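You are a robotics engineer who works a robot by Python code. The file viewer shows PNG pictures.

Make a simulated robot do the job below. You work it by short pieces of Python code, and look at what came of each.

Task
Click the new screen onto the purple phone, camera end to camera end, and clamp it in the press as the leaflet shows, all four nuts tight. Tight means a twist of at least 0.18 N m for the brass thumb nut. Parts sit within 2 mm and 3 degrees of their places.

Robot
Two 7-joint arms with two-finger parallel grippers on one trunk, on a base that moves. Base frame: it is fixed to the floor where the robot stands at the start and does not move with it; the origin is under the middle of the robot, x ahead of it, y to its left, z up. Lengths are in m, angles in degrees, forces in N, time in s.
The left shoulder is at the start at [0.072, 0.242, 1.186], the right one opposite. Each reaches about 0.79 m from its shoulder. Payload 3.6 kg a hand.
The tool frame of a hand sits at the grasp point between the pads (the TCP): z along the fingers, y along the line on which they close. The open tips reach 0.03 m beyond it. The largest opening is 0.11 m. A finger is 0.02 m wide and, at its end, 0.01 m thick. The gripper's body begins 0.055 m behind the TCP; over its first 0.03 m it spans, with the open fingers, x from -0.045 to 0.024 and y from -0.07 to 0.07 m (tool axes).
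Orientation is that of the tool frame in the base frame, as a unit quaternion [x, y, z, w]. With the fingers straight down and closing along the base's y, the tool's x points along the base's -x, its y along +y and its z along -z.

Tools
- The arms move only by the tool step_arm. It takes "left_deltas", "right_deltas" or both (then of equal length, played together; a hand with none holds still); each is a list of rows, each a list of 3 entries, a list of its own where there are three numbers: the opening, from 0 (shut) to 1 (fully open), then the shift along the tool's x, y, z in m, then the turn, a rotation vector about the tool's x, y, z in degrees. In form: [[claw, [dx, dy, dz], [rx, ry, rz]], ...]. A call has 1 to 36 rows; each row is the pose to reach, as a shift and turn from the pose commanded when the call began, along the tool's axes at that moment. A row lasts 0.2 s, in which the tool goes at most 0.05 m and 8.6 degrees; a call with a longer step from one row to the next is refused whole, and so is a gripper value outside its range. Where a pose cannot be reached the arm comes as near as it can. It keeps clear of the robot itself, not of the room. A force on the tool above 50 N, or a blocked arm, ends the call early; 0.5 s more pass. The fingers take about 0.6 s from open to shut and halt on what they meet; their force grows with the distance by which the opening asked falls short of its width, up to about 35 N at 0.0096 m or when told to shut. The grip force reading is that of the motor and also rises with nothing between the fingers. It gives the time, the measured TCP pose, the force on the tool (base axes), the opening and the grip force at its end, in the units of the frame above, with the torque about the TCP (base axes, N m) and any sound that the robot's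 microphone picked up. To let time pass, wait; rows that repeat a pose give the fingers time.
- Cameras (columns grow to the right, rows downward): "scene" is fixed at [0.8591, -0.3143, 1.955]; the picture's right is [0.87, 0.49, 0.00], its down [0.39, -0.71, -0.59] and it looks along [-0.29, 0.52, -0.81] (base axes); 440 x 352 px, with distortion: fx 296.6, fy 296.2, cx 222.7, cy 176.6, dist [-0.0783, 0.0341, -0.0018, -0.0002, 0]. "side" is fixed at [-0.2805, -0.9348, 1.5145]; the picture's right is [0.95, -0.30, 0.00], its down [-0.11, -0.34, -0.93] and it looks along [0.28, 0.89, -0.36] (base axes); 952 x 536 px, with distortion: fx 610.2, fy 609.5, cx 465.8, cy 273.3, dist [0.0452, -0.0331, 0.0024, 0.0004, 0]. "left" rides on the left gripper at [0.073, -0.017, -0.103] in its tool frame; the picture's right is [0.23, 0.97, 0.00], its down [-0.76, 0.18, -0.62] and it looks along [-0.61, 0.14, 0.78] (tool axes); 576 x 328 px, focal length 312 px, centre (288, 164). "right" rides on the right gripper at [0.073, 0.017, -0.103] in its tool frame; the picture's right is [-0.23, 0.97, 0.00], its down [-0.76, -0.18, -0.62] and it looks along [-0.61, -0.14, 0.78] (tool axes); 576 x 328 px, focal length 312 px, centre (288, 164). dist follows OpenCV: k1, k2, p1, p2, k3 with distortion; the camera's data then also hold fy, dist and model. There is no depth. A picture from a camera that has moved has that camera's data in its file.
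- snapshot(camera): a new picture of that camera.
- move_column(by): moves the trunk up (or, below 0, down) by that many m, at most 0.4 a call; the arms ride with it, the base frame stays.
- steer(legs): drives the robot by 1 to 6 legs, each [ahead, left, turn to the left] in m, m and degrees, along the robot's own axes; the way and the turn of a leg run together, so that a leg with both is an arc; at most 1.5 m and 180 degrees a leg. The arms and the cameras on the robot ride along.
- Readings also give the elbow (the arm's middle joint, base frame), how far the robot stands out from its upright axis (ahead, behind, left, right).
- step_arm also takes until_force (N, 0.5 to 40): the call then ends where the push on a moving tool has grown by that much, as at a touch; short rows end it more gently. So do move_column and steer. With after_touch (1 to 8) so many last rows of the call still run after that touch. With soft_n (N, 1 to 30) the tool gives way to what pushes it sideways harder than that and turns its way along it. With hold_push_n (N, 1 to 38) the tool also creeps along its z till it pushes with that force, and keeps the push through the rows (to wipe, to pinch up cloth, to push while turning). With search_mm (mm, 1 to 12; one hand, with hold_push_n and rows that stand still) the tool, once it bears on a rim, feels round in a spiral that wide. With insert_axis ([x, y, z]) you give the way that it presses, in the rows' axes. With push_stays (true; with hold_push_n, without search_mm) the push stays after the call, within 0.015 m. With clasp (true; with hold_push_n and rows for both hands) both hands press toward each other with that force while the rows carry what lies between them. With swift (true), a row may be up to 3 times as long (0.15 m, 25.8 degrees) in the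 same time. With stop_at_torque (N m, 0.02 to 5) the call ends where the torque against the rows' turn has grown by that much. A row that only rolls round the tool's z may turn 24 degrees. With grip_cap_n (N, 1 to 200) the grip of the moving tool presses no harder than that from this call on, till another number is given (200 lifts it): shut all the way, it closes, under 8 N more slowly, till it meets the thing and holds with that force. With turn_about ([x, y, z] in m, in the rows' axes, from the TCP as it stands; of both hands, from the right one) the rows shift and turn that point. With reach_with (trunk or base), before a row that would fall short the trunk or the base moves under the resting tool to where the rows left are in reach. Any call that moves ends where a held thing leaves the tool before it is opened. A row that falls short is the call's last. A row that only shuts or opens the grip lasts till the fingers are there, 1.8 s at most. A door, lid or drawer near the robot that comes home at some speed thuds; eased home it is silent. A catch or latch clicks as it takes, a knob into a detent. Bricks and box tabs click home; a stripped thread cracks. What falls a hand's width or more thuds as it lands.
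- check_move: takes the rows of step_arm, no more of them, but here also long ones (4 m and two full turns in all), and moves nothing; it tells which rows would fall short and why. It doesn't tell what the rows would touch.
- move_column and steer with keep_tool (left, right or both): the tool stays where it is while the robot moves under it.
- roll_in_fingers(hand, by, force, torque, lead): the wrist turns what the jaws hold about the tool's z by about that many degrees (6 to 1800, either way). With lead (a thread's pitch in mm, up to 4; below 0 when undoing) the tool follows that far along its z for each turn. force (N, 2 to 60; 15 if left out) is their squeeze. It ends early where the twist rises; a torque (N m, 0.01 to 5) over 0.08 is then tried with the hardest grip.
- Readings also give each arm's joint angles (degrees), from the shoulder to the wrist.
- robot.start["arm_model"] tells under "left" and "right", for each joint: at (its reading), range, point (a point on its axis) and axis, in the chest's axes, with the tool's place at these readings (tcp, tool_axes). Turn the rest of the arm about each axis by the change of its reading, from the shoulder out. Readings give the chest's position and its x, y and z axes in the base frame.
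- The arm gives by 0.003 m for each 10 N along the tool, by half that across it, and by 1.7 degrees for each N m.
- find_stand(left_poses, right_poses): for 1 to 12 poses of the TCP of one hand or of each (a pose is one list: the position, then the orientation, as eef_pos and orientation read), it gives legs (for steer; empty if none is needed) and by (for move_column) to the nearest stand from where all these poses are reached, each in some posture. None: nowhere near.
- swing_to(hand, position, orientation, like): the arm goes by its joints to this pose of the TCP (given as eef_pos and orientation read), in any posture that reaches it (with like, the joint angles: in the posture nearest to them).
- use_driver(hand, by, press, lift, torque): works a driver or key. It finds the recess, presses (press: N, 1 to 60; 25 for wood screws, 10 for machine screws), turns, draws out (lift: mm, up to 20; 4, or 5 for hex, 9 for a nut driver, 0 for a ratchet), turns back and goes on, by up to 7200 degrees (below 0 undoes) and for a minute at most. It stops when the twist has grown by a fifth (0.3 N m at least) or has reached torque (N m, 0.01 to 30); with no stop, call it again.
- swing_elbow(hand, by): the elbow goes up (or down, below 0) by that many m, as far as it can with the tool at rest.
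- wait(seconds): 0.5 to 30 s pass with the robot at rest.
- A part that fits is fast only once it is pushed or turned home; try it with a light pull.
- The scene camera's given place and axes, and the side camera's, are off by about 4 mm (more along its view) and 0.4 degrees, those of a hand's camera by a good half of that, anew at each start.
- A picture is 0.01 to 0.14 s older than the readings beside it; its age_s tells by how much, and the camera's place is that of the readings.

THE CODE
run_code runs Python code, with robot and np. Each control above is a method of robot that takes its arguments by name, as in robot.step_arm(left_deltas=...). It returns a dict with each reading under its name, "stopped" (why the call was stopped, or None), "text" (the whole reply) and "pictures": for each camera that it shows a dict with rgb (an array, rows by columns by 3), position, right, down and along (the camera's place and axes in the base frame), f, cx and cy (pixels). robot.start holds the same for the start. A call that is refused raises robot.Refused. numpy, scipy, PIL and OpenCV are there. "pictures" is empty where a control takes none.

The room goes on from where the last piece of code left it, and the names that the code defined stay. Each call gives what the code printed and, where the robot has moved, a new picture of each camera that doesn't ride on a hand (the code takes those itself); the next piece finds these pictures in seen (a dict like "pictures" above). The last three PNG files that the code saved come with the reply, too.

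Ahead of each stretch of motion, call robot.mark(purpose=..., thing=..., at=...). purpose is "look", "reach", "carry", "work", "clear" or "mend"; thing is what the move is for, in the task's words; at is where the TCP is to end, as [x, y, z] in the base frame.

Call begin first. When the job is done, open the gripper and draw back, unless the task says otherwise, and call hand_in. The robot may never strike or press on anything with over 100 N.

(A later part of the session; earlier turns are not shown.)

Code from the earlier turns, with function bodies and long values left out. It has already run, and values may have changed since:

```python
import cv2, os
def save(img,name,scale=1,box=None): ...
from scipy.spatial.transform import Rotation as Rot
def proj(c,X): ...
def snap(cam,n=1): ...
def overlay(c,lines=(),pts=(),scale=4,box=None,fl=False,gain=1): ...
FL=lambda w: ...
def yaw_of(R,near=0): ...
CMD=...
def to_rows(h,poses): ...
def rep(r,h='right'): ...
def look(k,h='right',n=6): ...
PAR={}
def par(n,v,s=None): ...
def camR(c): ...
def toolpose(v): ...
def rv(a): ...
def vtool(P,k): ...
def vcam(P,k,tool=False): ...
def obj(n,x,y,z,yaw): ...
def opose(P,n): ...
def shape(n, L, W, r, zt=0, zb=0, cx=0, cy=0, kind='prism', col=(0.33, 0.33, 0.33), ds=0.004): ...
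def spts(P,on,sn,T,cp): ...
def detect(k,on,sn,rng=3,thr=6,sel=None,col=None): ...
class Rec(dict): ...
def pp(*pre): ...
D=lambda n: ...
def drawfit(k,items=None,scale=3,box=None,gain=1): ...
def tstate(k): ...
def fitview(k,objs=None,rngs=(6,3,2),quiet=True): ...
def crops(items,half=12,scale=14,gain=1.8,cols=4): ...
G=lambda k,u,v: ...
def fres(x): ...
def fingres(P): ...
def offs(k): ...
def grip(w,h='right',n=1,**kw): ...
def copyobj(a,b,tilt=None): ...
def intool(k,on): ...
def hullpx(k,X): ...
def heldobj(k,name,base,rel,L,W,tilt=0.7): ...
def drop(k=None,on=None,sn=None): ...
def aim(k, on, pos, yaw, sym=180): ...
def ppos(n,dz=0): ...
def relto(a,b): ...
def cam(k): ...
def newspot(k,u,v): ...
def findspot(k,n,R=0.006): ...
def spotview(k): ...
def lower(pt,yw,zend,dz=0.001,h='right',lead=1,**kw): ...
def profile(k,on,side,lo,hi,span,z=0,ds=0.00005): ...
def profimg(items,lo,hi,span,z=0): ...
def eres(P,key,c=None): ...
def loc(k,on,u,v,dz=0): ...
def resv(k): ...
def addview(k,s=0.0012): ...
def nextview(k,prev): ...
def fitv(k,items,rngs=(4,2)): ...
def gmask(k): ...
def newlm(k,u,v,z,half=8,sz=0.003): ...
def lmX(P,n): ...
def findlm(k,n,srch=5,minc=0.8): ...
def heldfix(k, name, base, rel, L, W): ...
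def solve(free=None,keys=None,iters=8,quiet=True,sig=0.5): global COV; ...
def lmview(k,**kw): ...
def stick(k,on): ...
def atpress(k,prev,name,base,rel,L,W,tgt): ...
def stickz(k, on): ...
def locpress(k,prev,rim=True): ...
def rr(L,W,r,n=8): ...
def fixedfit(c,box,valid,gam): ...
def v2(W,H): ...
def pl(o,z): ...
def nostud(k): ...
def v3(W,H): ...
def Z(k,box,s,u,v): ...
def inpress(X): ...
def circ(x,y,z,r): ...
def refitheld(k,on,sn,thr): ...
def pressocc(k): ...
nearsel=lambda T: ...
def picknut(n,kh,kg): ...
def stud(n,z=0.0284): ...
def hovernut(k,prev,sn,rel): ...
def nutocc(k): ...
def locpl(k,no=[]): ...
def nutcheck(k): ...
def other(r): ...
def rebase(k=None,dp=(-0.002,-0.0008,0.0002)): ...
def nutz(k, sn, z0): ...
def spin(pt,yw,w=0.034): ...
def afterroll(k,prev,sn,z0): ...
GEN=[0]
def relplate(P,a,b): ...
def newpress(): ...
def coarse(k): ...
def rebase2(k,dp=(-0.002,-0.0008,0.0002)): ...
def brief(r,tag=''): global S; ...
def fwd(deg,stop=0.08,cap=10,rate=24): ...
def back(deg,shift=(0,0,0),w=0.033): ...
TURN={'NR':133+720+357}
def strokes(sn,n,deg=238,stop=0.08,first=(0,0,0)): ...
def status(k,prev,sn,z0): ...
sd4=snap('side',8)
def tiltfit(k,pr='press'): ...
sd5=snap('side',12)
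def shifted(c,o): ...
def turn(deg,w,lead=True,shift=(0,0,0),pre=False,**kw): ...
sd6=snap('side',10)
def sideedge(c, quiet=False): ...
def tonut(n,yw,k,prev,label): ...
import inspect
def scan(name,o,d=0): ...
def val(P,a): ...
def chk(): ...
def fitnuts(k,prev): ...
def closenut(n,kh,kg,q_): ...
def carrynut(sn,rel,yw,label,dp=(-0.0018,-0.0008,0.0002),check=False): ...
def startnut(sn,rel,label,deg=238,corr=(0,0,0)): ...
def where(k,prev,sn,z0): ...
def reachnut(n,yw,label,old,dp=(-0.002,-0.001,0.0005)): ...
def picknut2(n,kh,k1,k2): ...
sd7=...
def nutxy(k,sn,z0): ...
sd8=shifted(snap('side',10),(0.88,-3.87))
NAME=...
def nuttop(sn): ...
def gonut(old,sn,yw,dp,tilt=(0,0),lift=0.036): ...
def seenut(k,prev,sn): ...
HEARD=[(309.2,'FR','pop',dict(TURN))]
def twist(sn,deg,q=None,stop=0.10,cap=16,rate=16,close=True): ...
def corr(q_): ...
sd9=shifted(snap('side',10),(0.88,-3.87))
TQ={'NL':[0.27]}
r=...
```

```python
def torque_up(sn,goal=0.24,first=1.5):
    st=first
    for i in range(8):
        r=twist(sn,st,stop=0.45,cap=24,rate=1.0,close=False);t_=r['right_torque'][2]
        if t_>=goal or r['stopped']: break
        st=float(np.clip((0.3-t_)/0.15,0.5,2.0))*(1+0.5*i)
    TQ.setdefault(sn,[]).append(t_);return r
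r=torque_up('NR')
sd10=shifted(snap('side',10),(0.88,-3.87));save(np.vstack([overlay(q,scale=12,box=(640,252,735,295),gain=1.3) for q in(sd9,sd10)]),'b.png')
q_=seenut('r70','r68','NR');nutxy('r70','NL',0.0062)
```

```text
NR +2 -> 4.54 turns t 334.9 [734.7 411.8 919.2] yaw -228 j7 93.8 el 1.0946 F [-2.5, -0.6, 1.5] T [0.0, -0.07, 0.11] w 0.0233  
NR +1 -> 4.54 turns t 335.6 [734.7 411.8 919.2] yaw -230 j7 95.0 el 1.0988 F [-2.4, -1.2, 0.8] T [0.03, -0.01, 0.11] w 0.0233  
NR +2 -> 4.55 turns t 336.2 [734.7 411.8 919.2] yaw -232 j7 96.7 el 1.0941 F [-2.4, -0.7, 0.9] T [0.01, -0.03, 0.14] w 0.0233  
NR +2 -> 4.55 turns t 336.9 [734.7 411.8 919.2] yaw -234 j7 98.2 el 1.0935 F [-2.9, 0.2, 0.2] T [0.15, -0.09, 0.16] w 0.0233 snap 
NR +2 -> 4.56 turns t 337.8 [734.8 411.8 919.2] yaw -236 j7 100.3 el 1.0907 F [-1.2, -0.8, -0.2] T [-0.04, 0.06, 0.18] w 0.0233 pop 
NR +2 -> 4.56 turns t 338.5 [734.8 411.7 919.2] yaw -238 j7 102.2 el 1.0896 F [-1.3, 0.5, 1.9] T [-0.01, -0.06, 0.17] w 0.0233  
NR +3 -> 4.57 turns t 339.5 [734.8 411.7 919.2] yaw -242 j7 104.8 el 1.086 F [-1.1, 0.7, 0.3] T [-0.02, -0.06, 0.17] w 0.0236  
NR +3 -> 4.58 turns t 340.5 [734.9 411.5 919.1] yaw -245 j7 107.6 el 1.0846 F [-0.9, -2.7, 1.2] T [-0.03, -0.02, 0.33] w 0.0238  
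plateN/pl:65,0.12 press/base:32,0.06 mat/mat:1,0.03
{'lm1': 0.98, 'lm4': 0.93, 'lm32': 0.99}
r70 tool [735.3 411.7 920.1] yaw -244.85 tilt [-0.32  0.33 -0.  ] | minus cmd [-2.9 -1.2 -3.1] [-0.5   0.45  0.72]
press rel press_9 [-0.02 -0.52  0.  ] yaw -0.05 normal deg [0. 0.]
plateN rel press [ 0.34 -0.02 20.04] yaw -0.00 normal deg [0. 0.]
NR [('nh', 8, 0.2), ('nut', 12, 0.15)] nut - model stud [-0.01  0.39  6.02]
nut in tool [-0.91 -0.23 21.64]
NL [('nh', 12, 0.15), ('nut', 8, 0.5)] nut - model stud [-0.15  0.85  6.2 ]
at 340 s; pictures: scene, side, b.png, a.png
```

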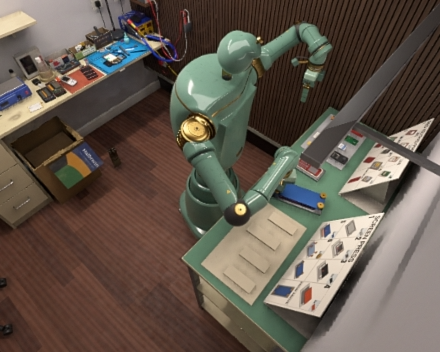

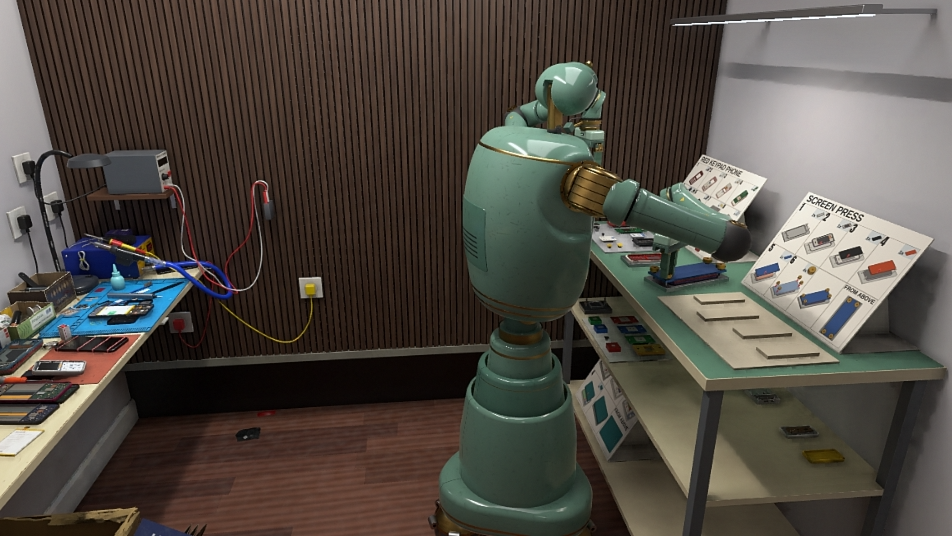

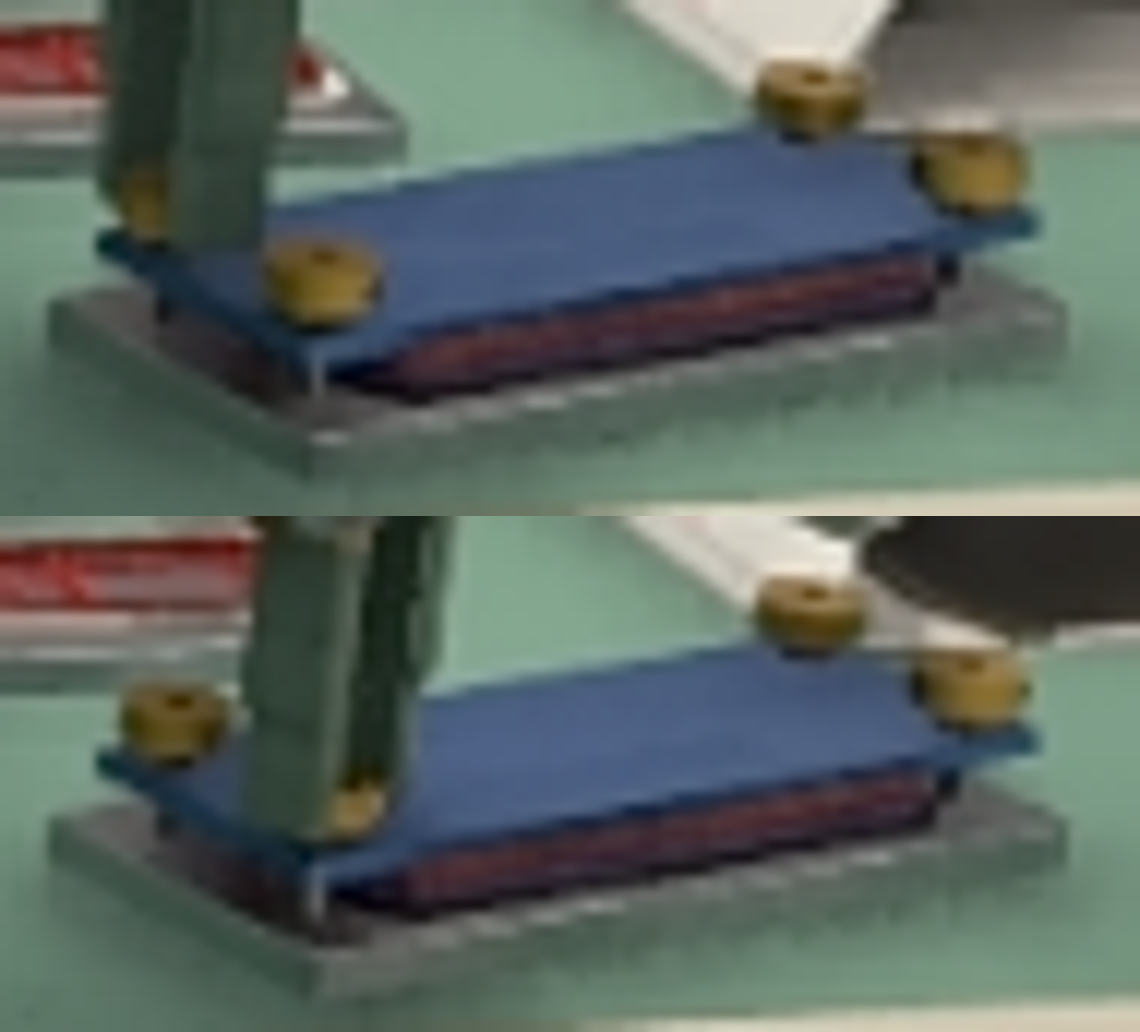

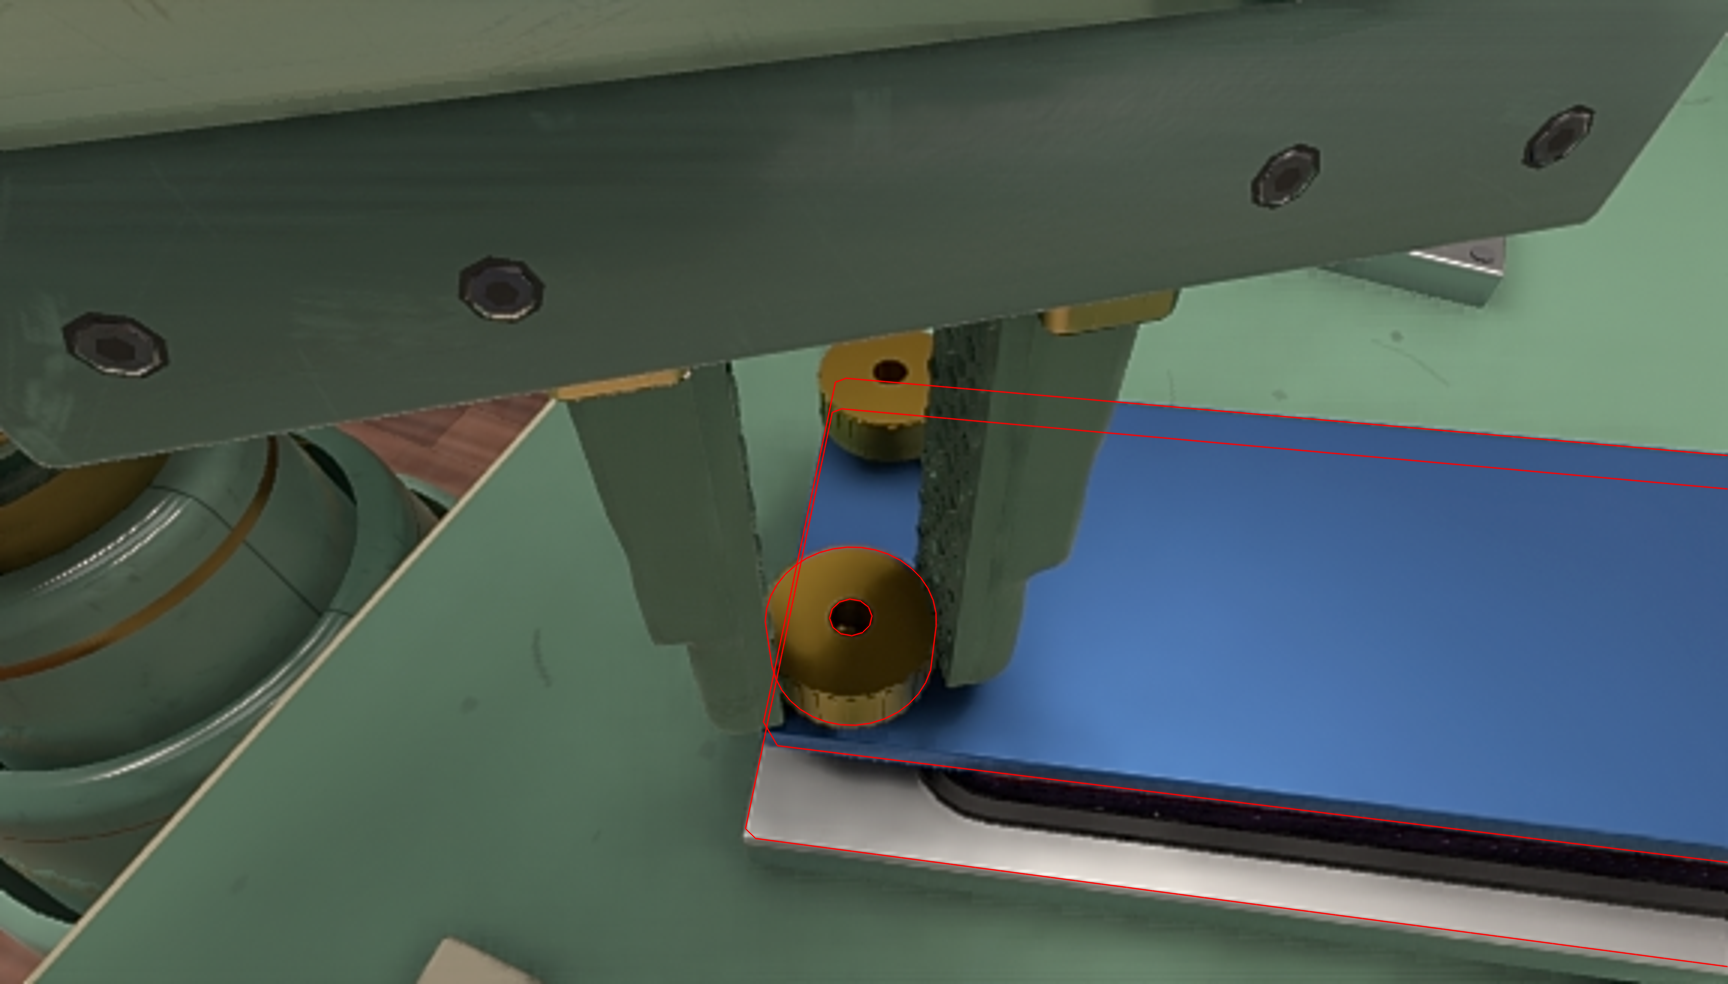

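```python
def tighten(sn,q,fast,slow,stop=0.25,cap=24,rs=6):
    c=CMD['right'];sh=np.array(q);L_=lambda v:[float(a) for a in v]
    A=list(np.linspace(0,fast,int(np.ceil(fast/14))+1)[1:])+list(fast+np.linspace(0,slow,int(np.ceil(slow/rs))+1)[1:]);deg=A[-1]
    rows=[[0.033/0.11,L_(sh),[0,0,0]],[0,L_(sh),[0,0,0]]]+[[0,L_(sh+[0,0,0.001*a/360]),[0,0,float(a)]] for a in A]
    robot.mark(purpose='work',thing=NAME[sn],at=[float(a) for a in nuttop(sn)+[0,0,0.021]])
    r=robot.step_arm(right_deltas=rows,stop_at_torque=stop,grip_cap_n=cap)
    if r['stopped']:
        y=yaw_of(Rot.from_quat(r['right_orientation']),c['yaw']-deg/2);deg=c['yaw']-y
    c.update(p=c['p']+c['R'].apply(sh+[0,0,0.001*deg/360]),R=c['R']*Rot.from_rotvec([0,0,deg],degrees=True),yaw=c['yaw']-deg,w=0)
    TURN[sn]+=deg;brief(r,'%s %+.0f -> %.2f turns'%(sn,deg,TURN[sn]/360))
    if r.get('heard'): HEARD.append((r['t'],sn,r['heard'],dict(TURN)))
    return r
exec(inspect.getsource(gonut).replace('for ds in(17,8.4)','for ds in(8.4,)'))
r=gonut('NR','FL',-45,(-0.0034,-0.0009,-0.0037),tilt=(0.1,-0.2))
if r:
    q_=seenut('r71','r44','FL')
    if np.linalg.norm(q_[:2])<0.003:
        r=tighten('FL',corr(q_),112,126)
```

```text
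open t 341.0 [734.5 411.7 919.7] yaw -246 j7 108.4 el 1.0855 F [1.0, 0.6, -0.3] T [0.02, 0.02, 0.0] w 0.04  
28 every row is in reach
at FL t 347.1 [919.7 479.7 919.9] yaw -45 j7 -108.2 el 1.176 F [0.7, 0.3, 0.2] T [-0.02, -0.01, 0.02] w 0.04  
plateN/pl:48,0.07 press/base:19,0.06
{'lm5': 0.89, 'lm8': 0.9, 'lm31': 0.91}
r71 tool [919.9 479.6 920. ] yaw -45.00 tilt [-0.12  0.06 -0.  ] | minus cmd [-3.9  0.  -4.6] [-0.4   0.38  0.  ]
press rel press_10 [0.23 0.51 0.  ] yaw 0.04 normal deg [0. 0.]
plateN rel press [ 0.29  0.21 19.94] yaw 0.09 normal deg [0. 0.]
FL [('nh', 12, 0.16), ('nut', 32, 0.45)] nut - model stud [-0.18 -0.36  6.7 ]
nut in tool [-0.94 -0.11 20.87]
FL +210 -> 4.48 turns t 353.9 [918.3 479.4 919.4] yaw -255 j7 94.5 el 1.1317 F [-1.4, -1.4, 0.7] T [-0.03, 0.14, 0.12] w 0.0237 snap stopped in row 28 (right hand): the torque grew by the amount asked; the commanded pose is now the measured one
at 354 s; pictures: scene, side, a.png
```

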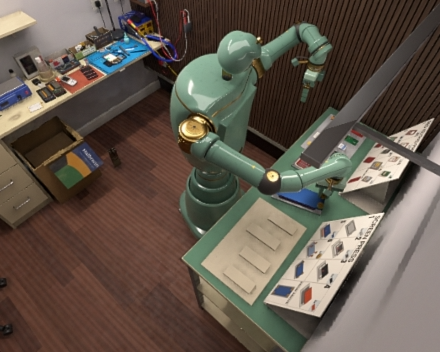

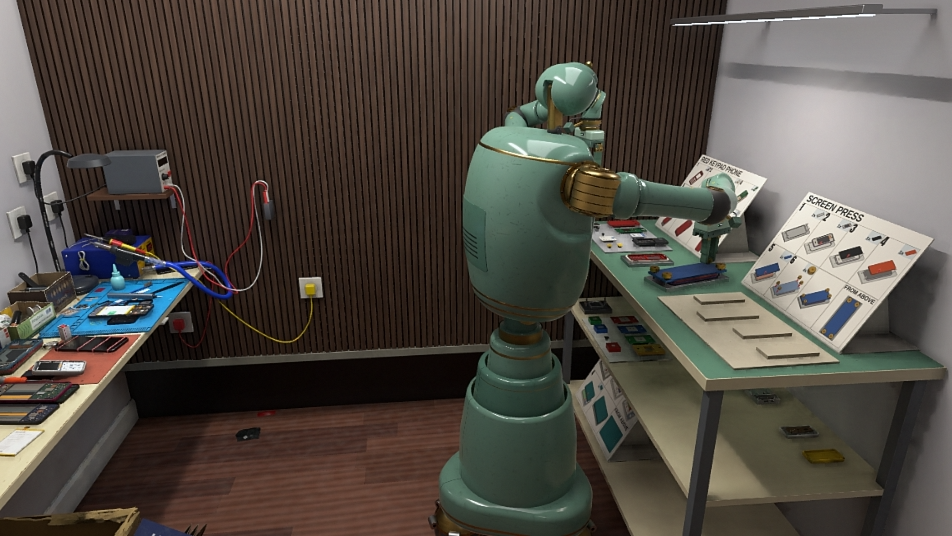

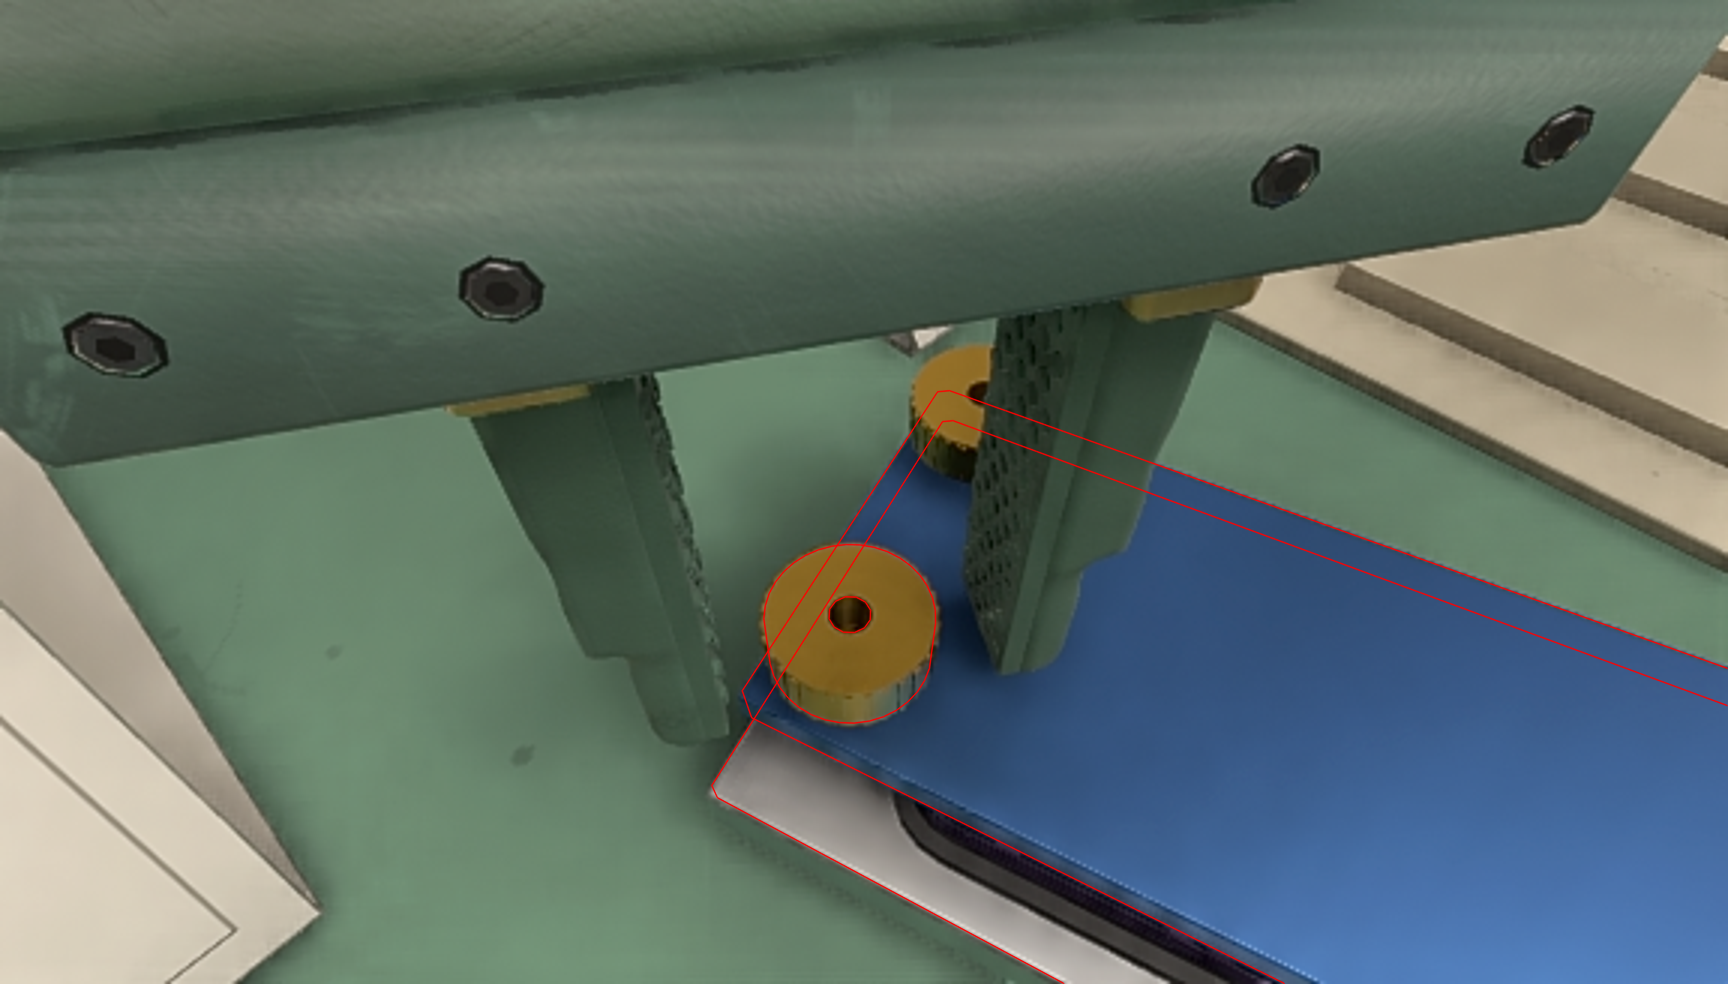

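```python
def torque_up(sn,goal=0.24,first=1.2):
    st=first
    for i in range(6):
        r=twist(sn,st,stop=0.45,cap=24,rate=1.5,close=False);t_=r['right_torque'][2]
        if t_>=goal or r['stopped']: break
        st=[1.5,3,4,5,6,6][i]
    TQ.setdefault(sn,[]).append(t_);return r
r=torque_up('FL',first=1.0)
q_=seenut('r72','r48','FL');print(HEARD)
```

```text
FL +1 -> 4.49 turns t 354.7 [918.3 479.3 919.2] yaw -256 j7 95.6 el 1.1293 F [-1.9, -0.9, -0.2] T [-0.01, -0.02, 0.03] w 0.0238 pop 
FL +2 -> 4.49 turns t 355.2 [918.4 479.2 919.3] yaw -257 j7 96.3 el 1.1293 F [-2.8, -1.9, -0.5] T [0.01, 0.04, 0.3] w 0.0239 snap 
plateN/pl:30,0.05
{'lm0': 0.99}
r72 tool [919.8 478.6 919.9] yaw -257.00 tilt [-0.12  0.15 -0.  ] | minus cmd [-4.4 -0.5 -4.5] [-0.4   0.47  0.39]
press rel press_11 [-0.49 -0.84 -0.  ] yaw -0.09 normal deg [0. 0.]
plateN rel press [ 0.29  0.21 19.94] yaw 0.09 normal deg [0. 0.]
FL [('nh', 12, 0.19), ('nut', 11, 0.11)] nut - model stud [-0.46  0.49  6.11]
nut in tool [-0.01 -0.12 21.42]
[(309.2, 'FR', 'pop', {'NR': 1424, 'FL': 1404, 'NL': 1404, 'FR': 1608}), (321.3, 'NL', 'snap', {'NR': 1424, 'FL': 1404, 'NL': np.float64(1568.4717309817634), 'FR': 1608}), (334.3, 'NR', 'pop', {'NR': np.float64(1631.5409093311782), 'FL': 1404, 'NL': np.float64(1571.6521737807295), 'FR': 1608}), (336.9, 'NR', 'snap', {'NR': np.float64(1638.3409093311784), 'FL': 1404, 'NL': np.float64(1571.6521737807295), 'FR': 1608}), (337.8, 'NR', 'pop', {'NR': np.float64(1640.6742426645117), 'FL': 1404, 'NL': np.float64(1571.6521737807295), 'FR': 1608}), (353.9, 'FL', 'snap', {'NR': np.float64(1649.5742426645118), 'FL': np.float64(1613.8857279953115), 'NL': np.float64(1571.6521737807295), 'FR': 1608}), (354.7, 'FL', 'pop', {'NR': np.float64(1649.5742426645118), 'FL': np.float64(1614.8857279953115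), 'NL': np.float64(1571.6521737807295), 'FR': 1608}), (355.2, 'FL', 'snap', {'NR': np.float64(1649.5742426645118), 'FL': np.float64(1616.3857279953115), 'NL': np.float64(1571.6521737807295), 'FR': 1608})]
at 355 s; pictures: scene, side, a.png
```

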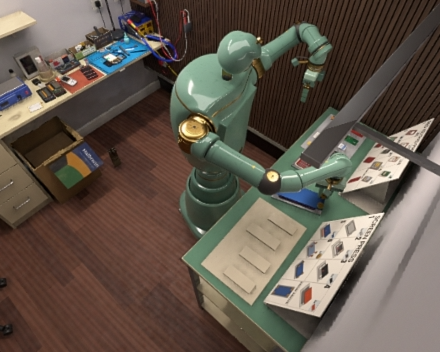

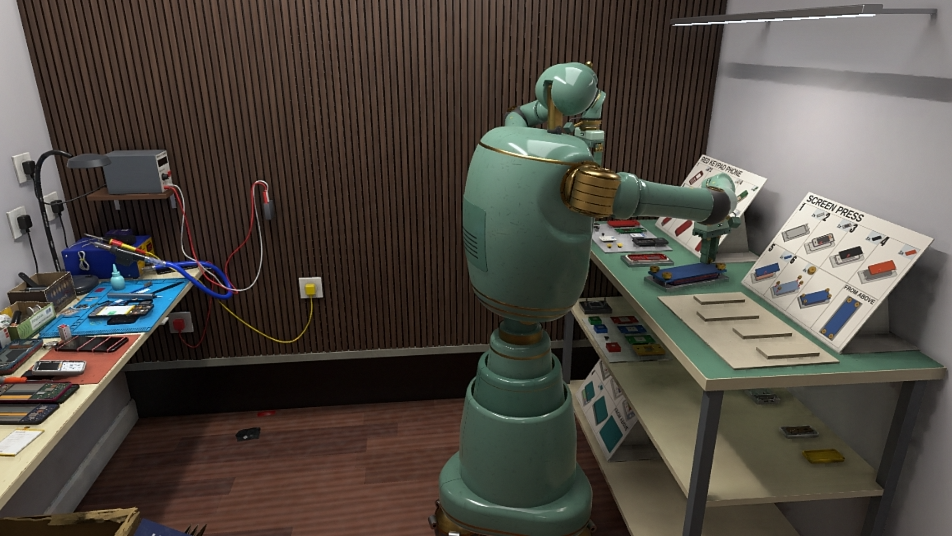

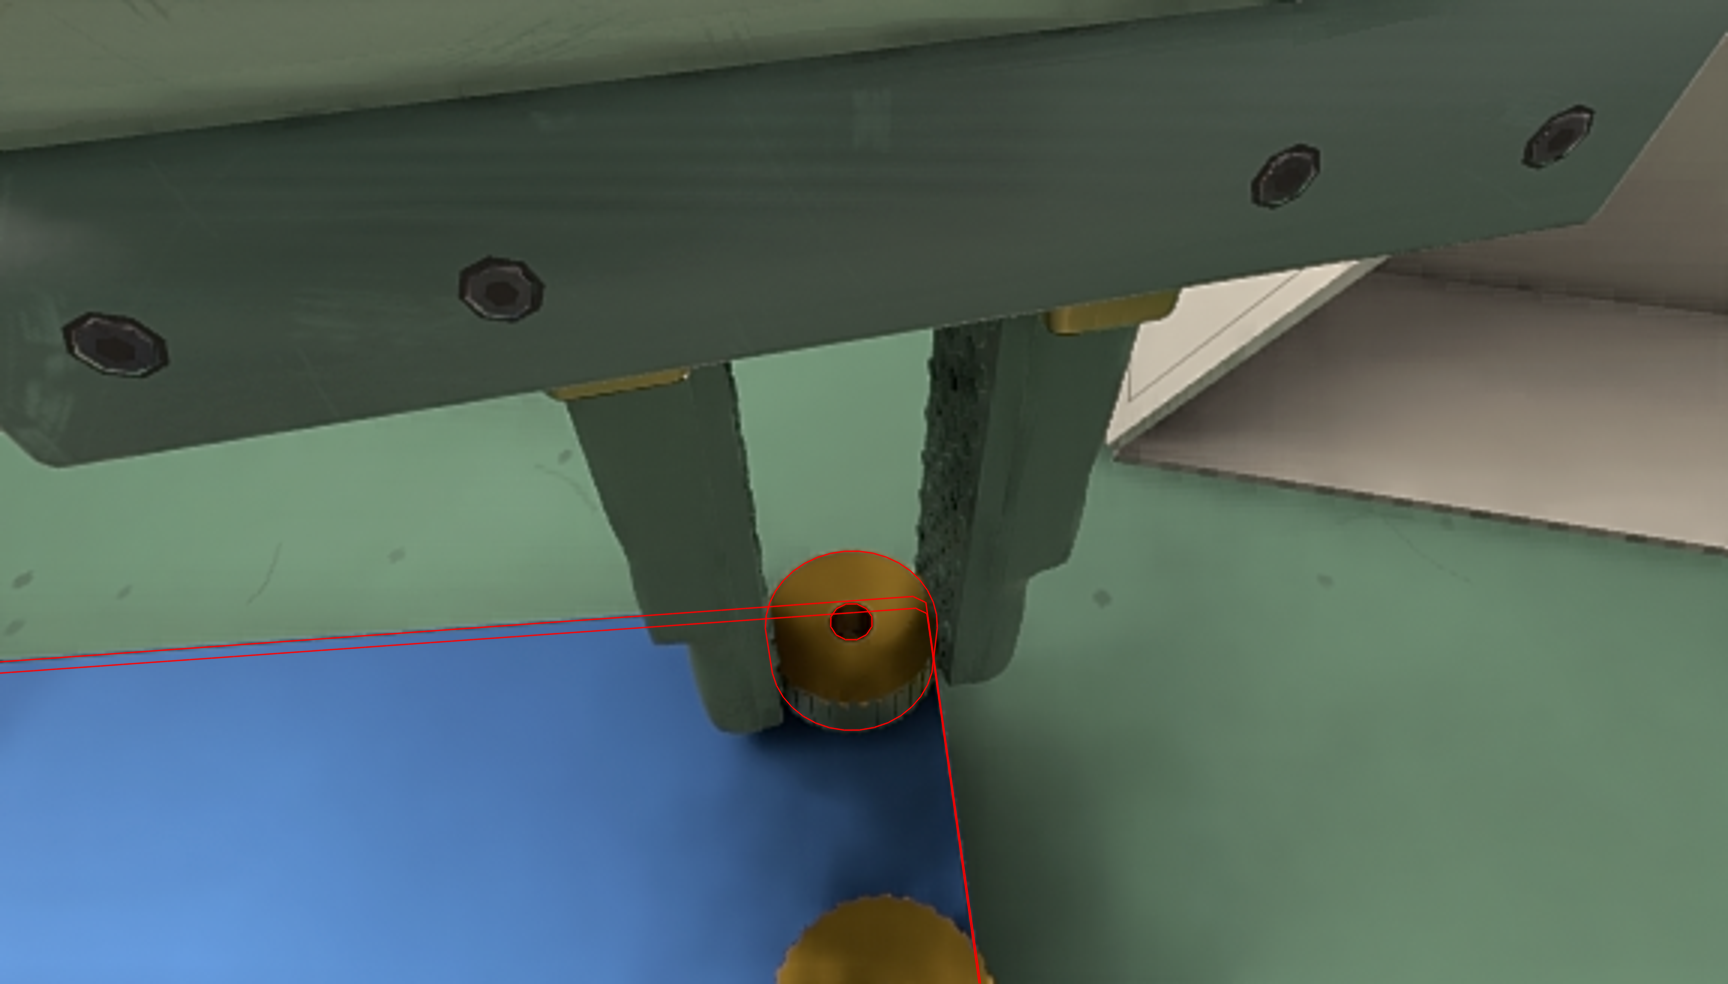

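```python
def tighten2(sn,q,maxdeg,stop=0.24,cap=24,rs=5):
    c=CMD['right'];sh=np.array(q);L_=lambda v:[float(a) for a in v]
    A=[1,2.5,5,9]
    while A[-1]+rs<=maxdeg and len(A)<34: A.append(A[-1]+rs)
    deg=A[-1]
    rows=[[0.033/0.11,L_(sh),[0,0,0]],[0,L_(sh),[0,0,0]]]+[[0,L_(sh+[0,0,0.001*a/360]),[0,0,float(a)]] for a in A]
    robot.mark(purpose='work',thing=NAME[sn],at=[float(a) for a in nuttop(sn)+[0,0,0.021]])
    r=robot.step_arm(right_deltas=rows,stop_at_torque=stop,grip_cap_n=cap)
    if r['stopped']:
        y=yaw_of(Rot.from_quat(r['right_orientation']),c['yaw']-deg/2);deg=c['yaw']-y
    c.update(p=c['p']+c['R'].apply(sh+[0,0,0.001*deg/360]),R=c['R']*Rot.from_rotvec([0,0,deg],degrees=True),yaw=c['yaw']-deg,w=0)
    TURN[sn]+=deg;brief(r,'%s %+.0f -> %.2f turns'%(sn,deg,TURN[sn]/360))
    if r.get('heard'): HEARD.append((r['t'],sn,r['heard'],dict(TURN)))
    return r
r=gonut('FL','FR',-135,(-0.0044,-0.0005,-0.0045),lift=0.024)
if r:
    q_=seenut('r73','r64','FR')
    if np.linalg.norm(q_[:2])<0.003:
        r=tighten2('FR',corr(q_),153)
```

```text
open t 356.0 [918.4 479.5 919.4] yaw -258 j7 97.0 el 1.1293 F [0.0, -0.6, -1.1] T [-0.02, -0.03, -0.03] w 0.04  
19 every row is in reach
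at FR t 360.2 [923.5 426.3 920.1] yaw -135 j7 -21.7 el 1.1654 F [-0.1, -0.1, 0.7] T [0.01, 0.04, -0.01] w 0.04  
plateN/pl:63,0.06 press/base:89,0.05
{'lm0': 0.96, 'lm1': 0.99, 'lm2': 0.99, 'lm3': 0.99, 'lm4': 0.98}
r73 tool [924.7 426.6 921.1] yaw -135.54 tilt [-0.02  0.17 -0.  ] | minus cmd [-4.  -0.3 -3.7] [-0.3   0.49 -0.54]
press rel press_12 [-0.86 -0.01 -0.  ] yaw 0.04 normal deg [0. 0.]
plateN rel press [-0.61  0.19 20.05] yaw 0.11 normal deg [0. 0.]
FR [('nh', 12, 0.13), ('nut', 25, 0.36)] nut - model stud [ 0.3  -0.22  6.13]
nut in tool [-0.45  0.09 22.65]
FR +1 -> 4.47 turns t 362.1 [925.1 427.5 918.9] yaw -136 j7 -21.1 el 1.1626 F [1.6, 1.2, -0.6] T [0.0, -0.02, -0.02] w 0.0235 pop stopped in row 5 (right hand): the torque grew by the amount asked; the commanded pose is now the measured one
at 362 s; pictures: scene, side, a.png
```

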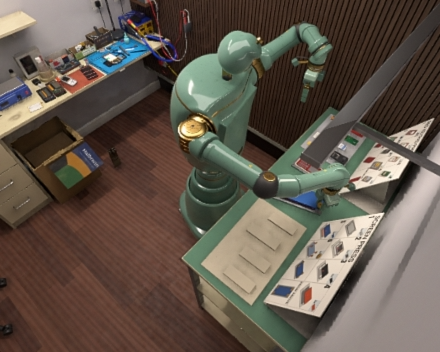

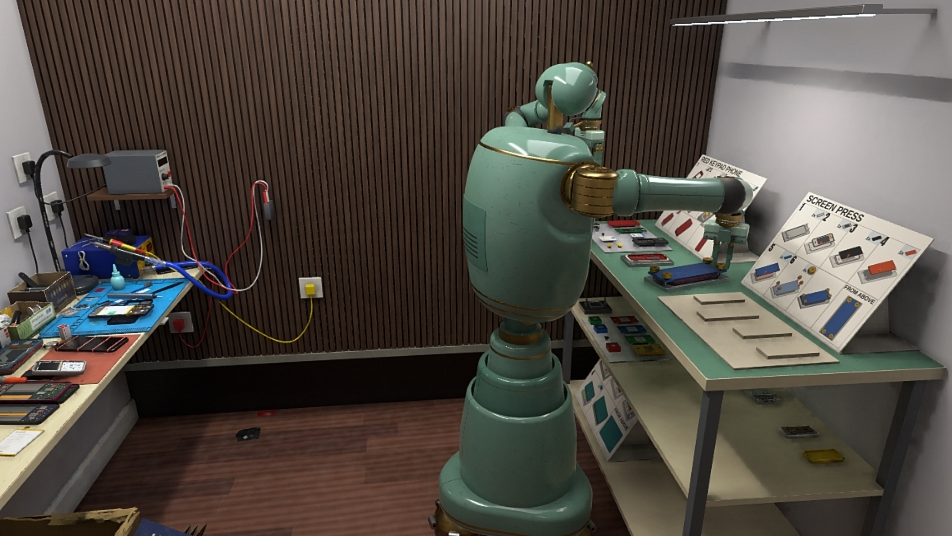

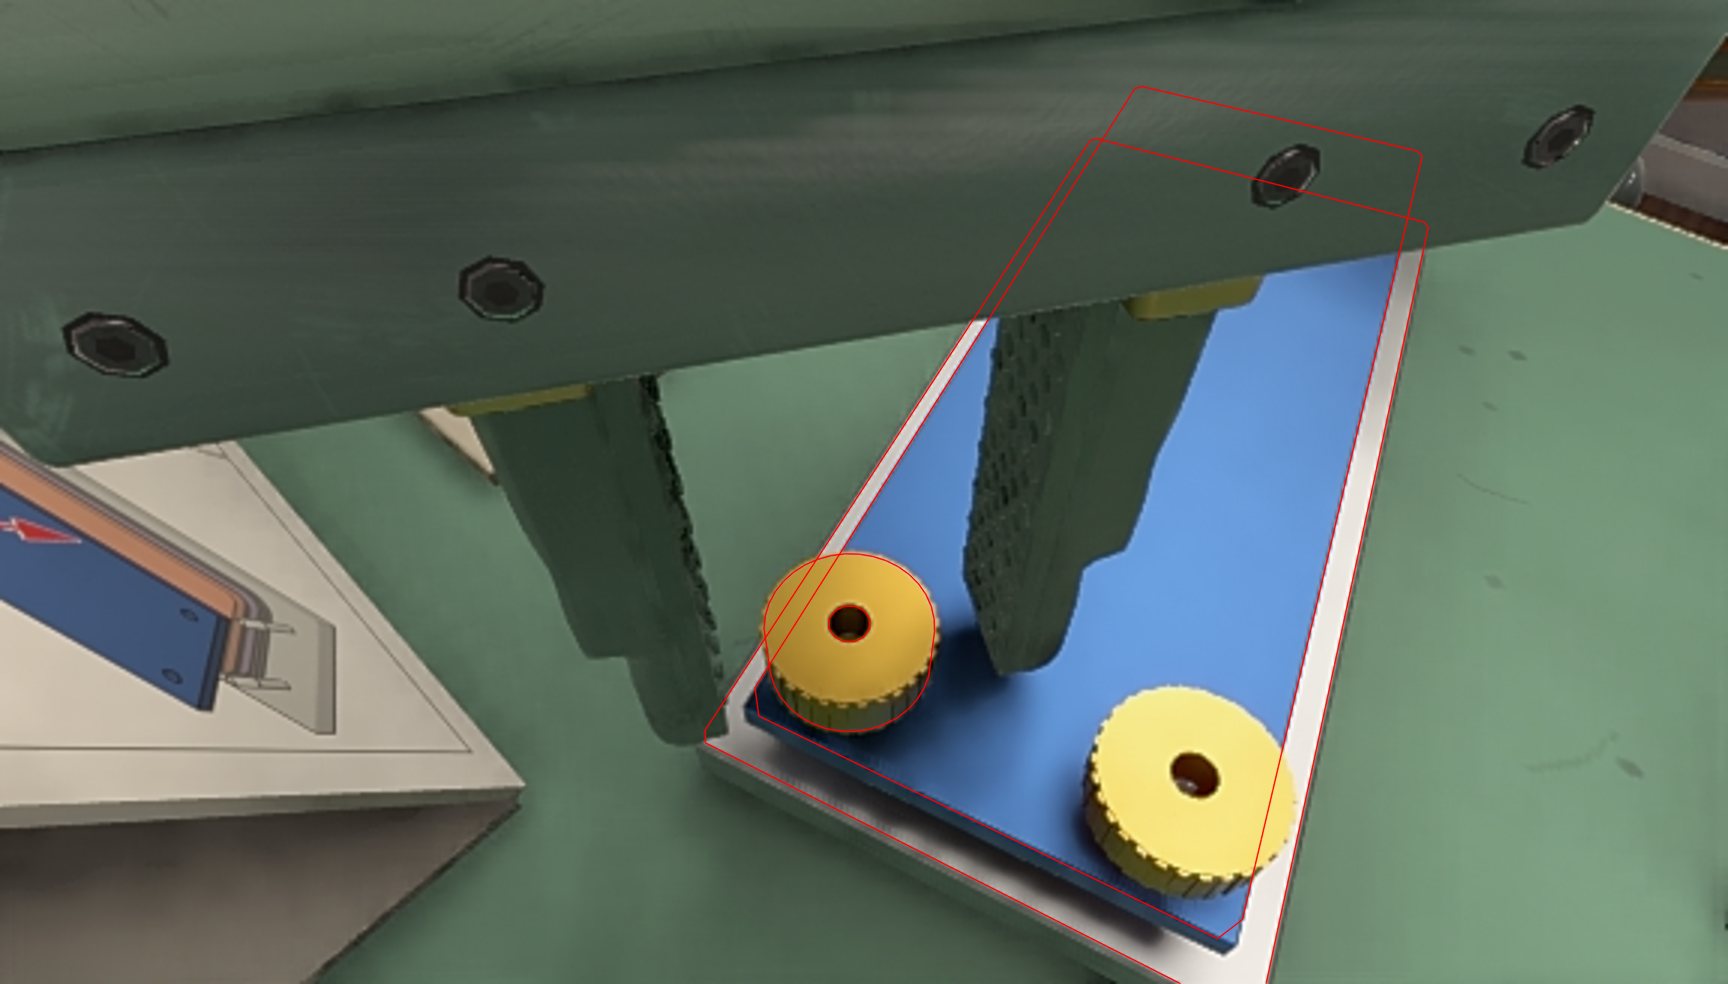

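```python
drop('r73','plateN')
r=torque_up('FR',first=1.0)
```

```text
FR +1 -> 4.47 turns t 362.6 [925.  427.4 918.9] yaw -137 j7 -20.5 el 1.1626 F [1.6, 2.2, -0.1] T [-0.01, -0.07, 0.18] w 0.0235 snap 
FR +2 -> 4.48 turns t 363.0 [925.  427.5 918.9] yaw -139 j7 -18.5 el 1.1639 F [0.9, 1.2, 1.2] T [0.07, -0.04, 0.06] w 0.0235 pop 
FR +3 -> 4.49 turns t 363.7 [925.1 427.4 918.9] yaw -142 j7 -15.8 el 1.1639 F [1.0, 0.1, -0.8] T [0.05, 0.01, 0.06] w 0.0235  
FR +4 -> 4.50 turns t 364.7 [925.1 427.4 918.9] yaw -146 j7 -12.0 el 1.1631 F [0.8, 1.5, 0.0] T [-0.17, -0.05, 0.04] w 0.0235  
FR +5 -> 4.51 turns t 365.8 [925.  427.4 918.9] yaw -151 j7 -6.9 el 1.162 F [1.4, 0.3, -0.3] T [-0.02, -0.07, 0.03] w 0.0235  
FR +6 -> 4.53 turns t 366.8 [925.  427.3 918.9] yaw -157 j7 -1.1 el 1.162 F [2.2, 0.6, 1.4] T [0.0, -0.03, 0.06] w 0.0235
at 367 s; pictures: scene, side
```

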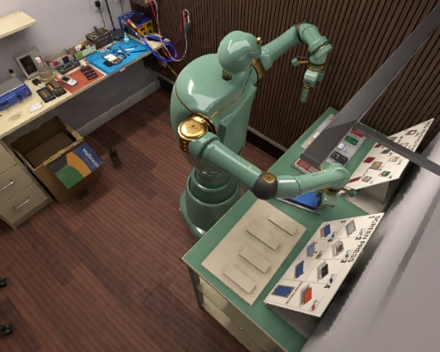

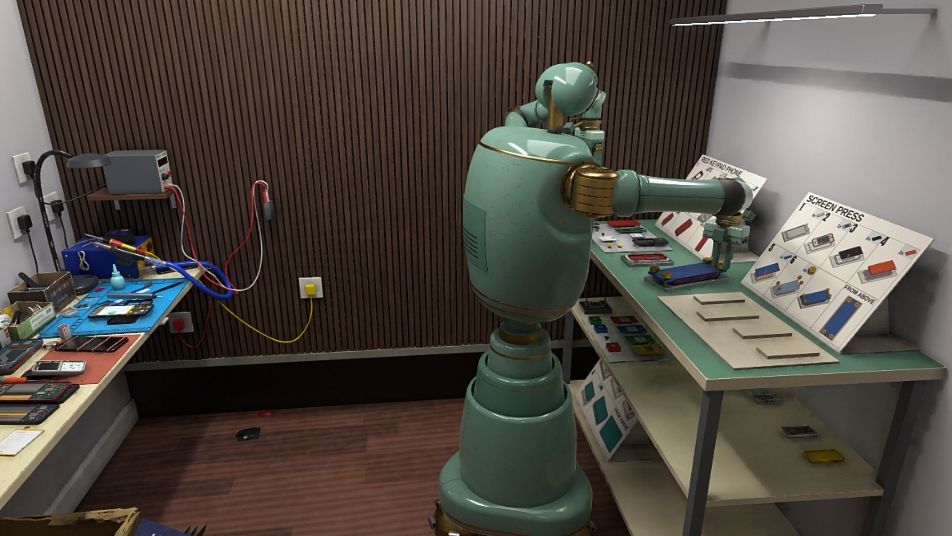

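```python
sd11=shifted(snap('side',24),(0.88,-3.87))
from scipy.ndimage import map_coordinates
def sprof(sd_,xs=(-0.03,0.06),y=-0.036,pr='press'):
    p_,R_=opose(PAR,pr);zs_=np.arange(-0.022,0.03,0.00025);xx=np.linspace(*xs,80)
    X=np.array([(a,y,b) for b in zs_ for a in xx])@R_.T+p_;uv=proj(sd_,X)
    return zs_*1000,np.stack([map_coordinates(sd_['rgb'][...,i].astype(float),[uv[:,1],uv[:,0]],order=3).reshape(len(zs_),-1).mean(1) for i in range(3)],1)
sets={'sd4':sd4,'sd5':sd5,'sd6':sd6,'sd7':sd7,'sd8':sd8,'sd9':sd9,'sd10':sd10,'sd11':sd11}
cols=[(0,0,0),(128,128,128),(255,0,255),(0,0,255),(0,180,180),(0,160,0),(255,160,0),(255,0,0)]
im=np.full((1000,1300,3),255,np.uint8)
for (nm_,sd_),col_ in zip(sets.items(),cols):
    s2=dict(sd11);s2['rgb']=sd_['rgb'];zs_,Pf=sprof(s2)
    for j_,f_ in enumerate([Pf.mean(1)*3.5,(Pf[:,0]-Pf[:,2])*4+300]):
        cv2.polylines(im,[np.c_[(zs_+22)*25,500*(j_+1)-f_].astype(np.int32)],False,col_,1,cv2.LINE_AA)
    cv2.putText(im,nm_,(10+90*list(sets).index(nm_),20),0,0.6,col_,2)
for z_ in range(-20,30,5): cv2.line(im,((z_+22)*25,30),((z_+22)*25,980),(220,220,220));cv2.putText(im,str(z_),((z_+22)*25-8,995),0,0.5,(0,0,0))
save(im,'a.png')
save(np.vstack([np.hstack([overlay(dict(sd11,rgb=sets[q]['rgb']),scale=7,box=(640,252,735,295),gain=1.3) for q in qq]) for qq in(('sd4','sd5'),('sd6','sd7'),('sd8','sd9'),('sd10','sd11'))]),'b.png')
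```

```text
at 367 s; pictures: a.png, b.png
```

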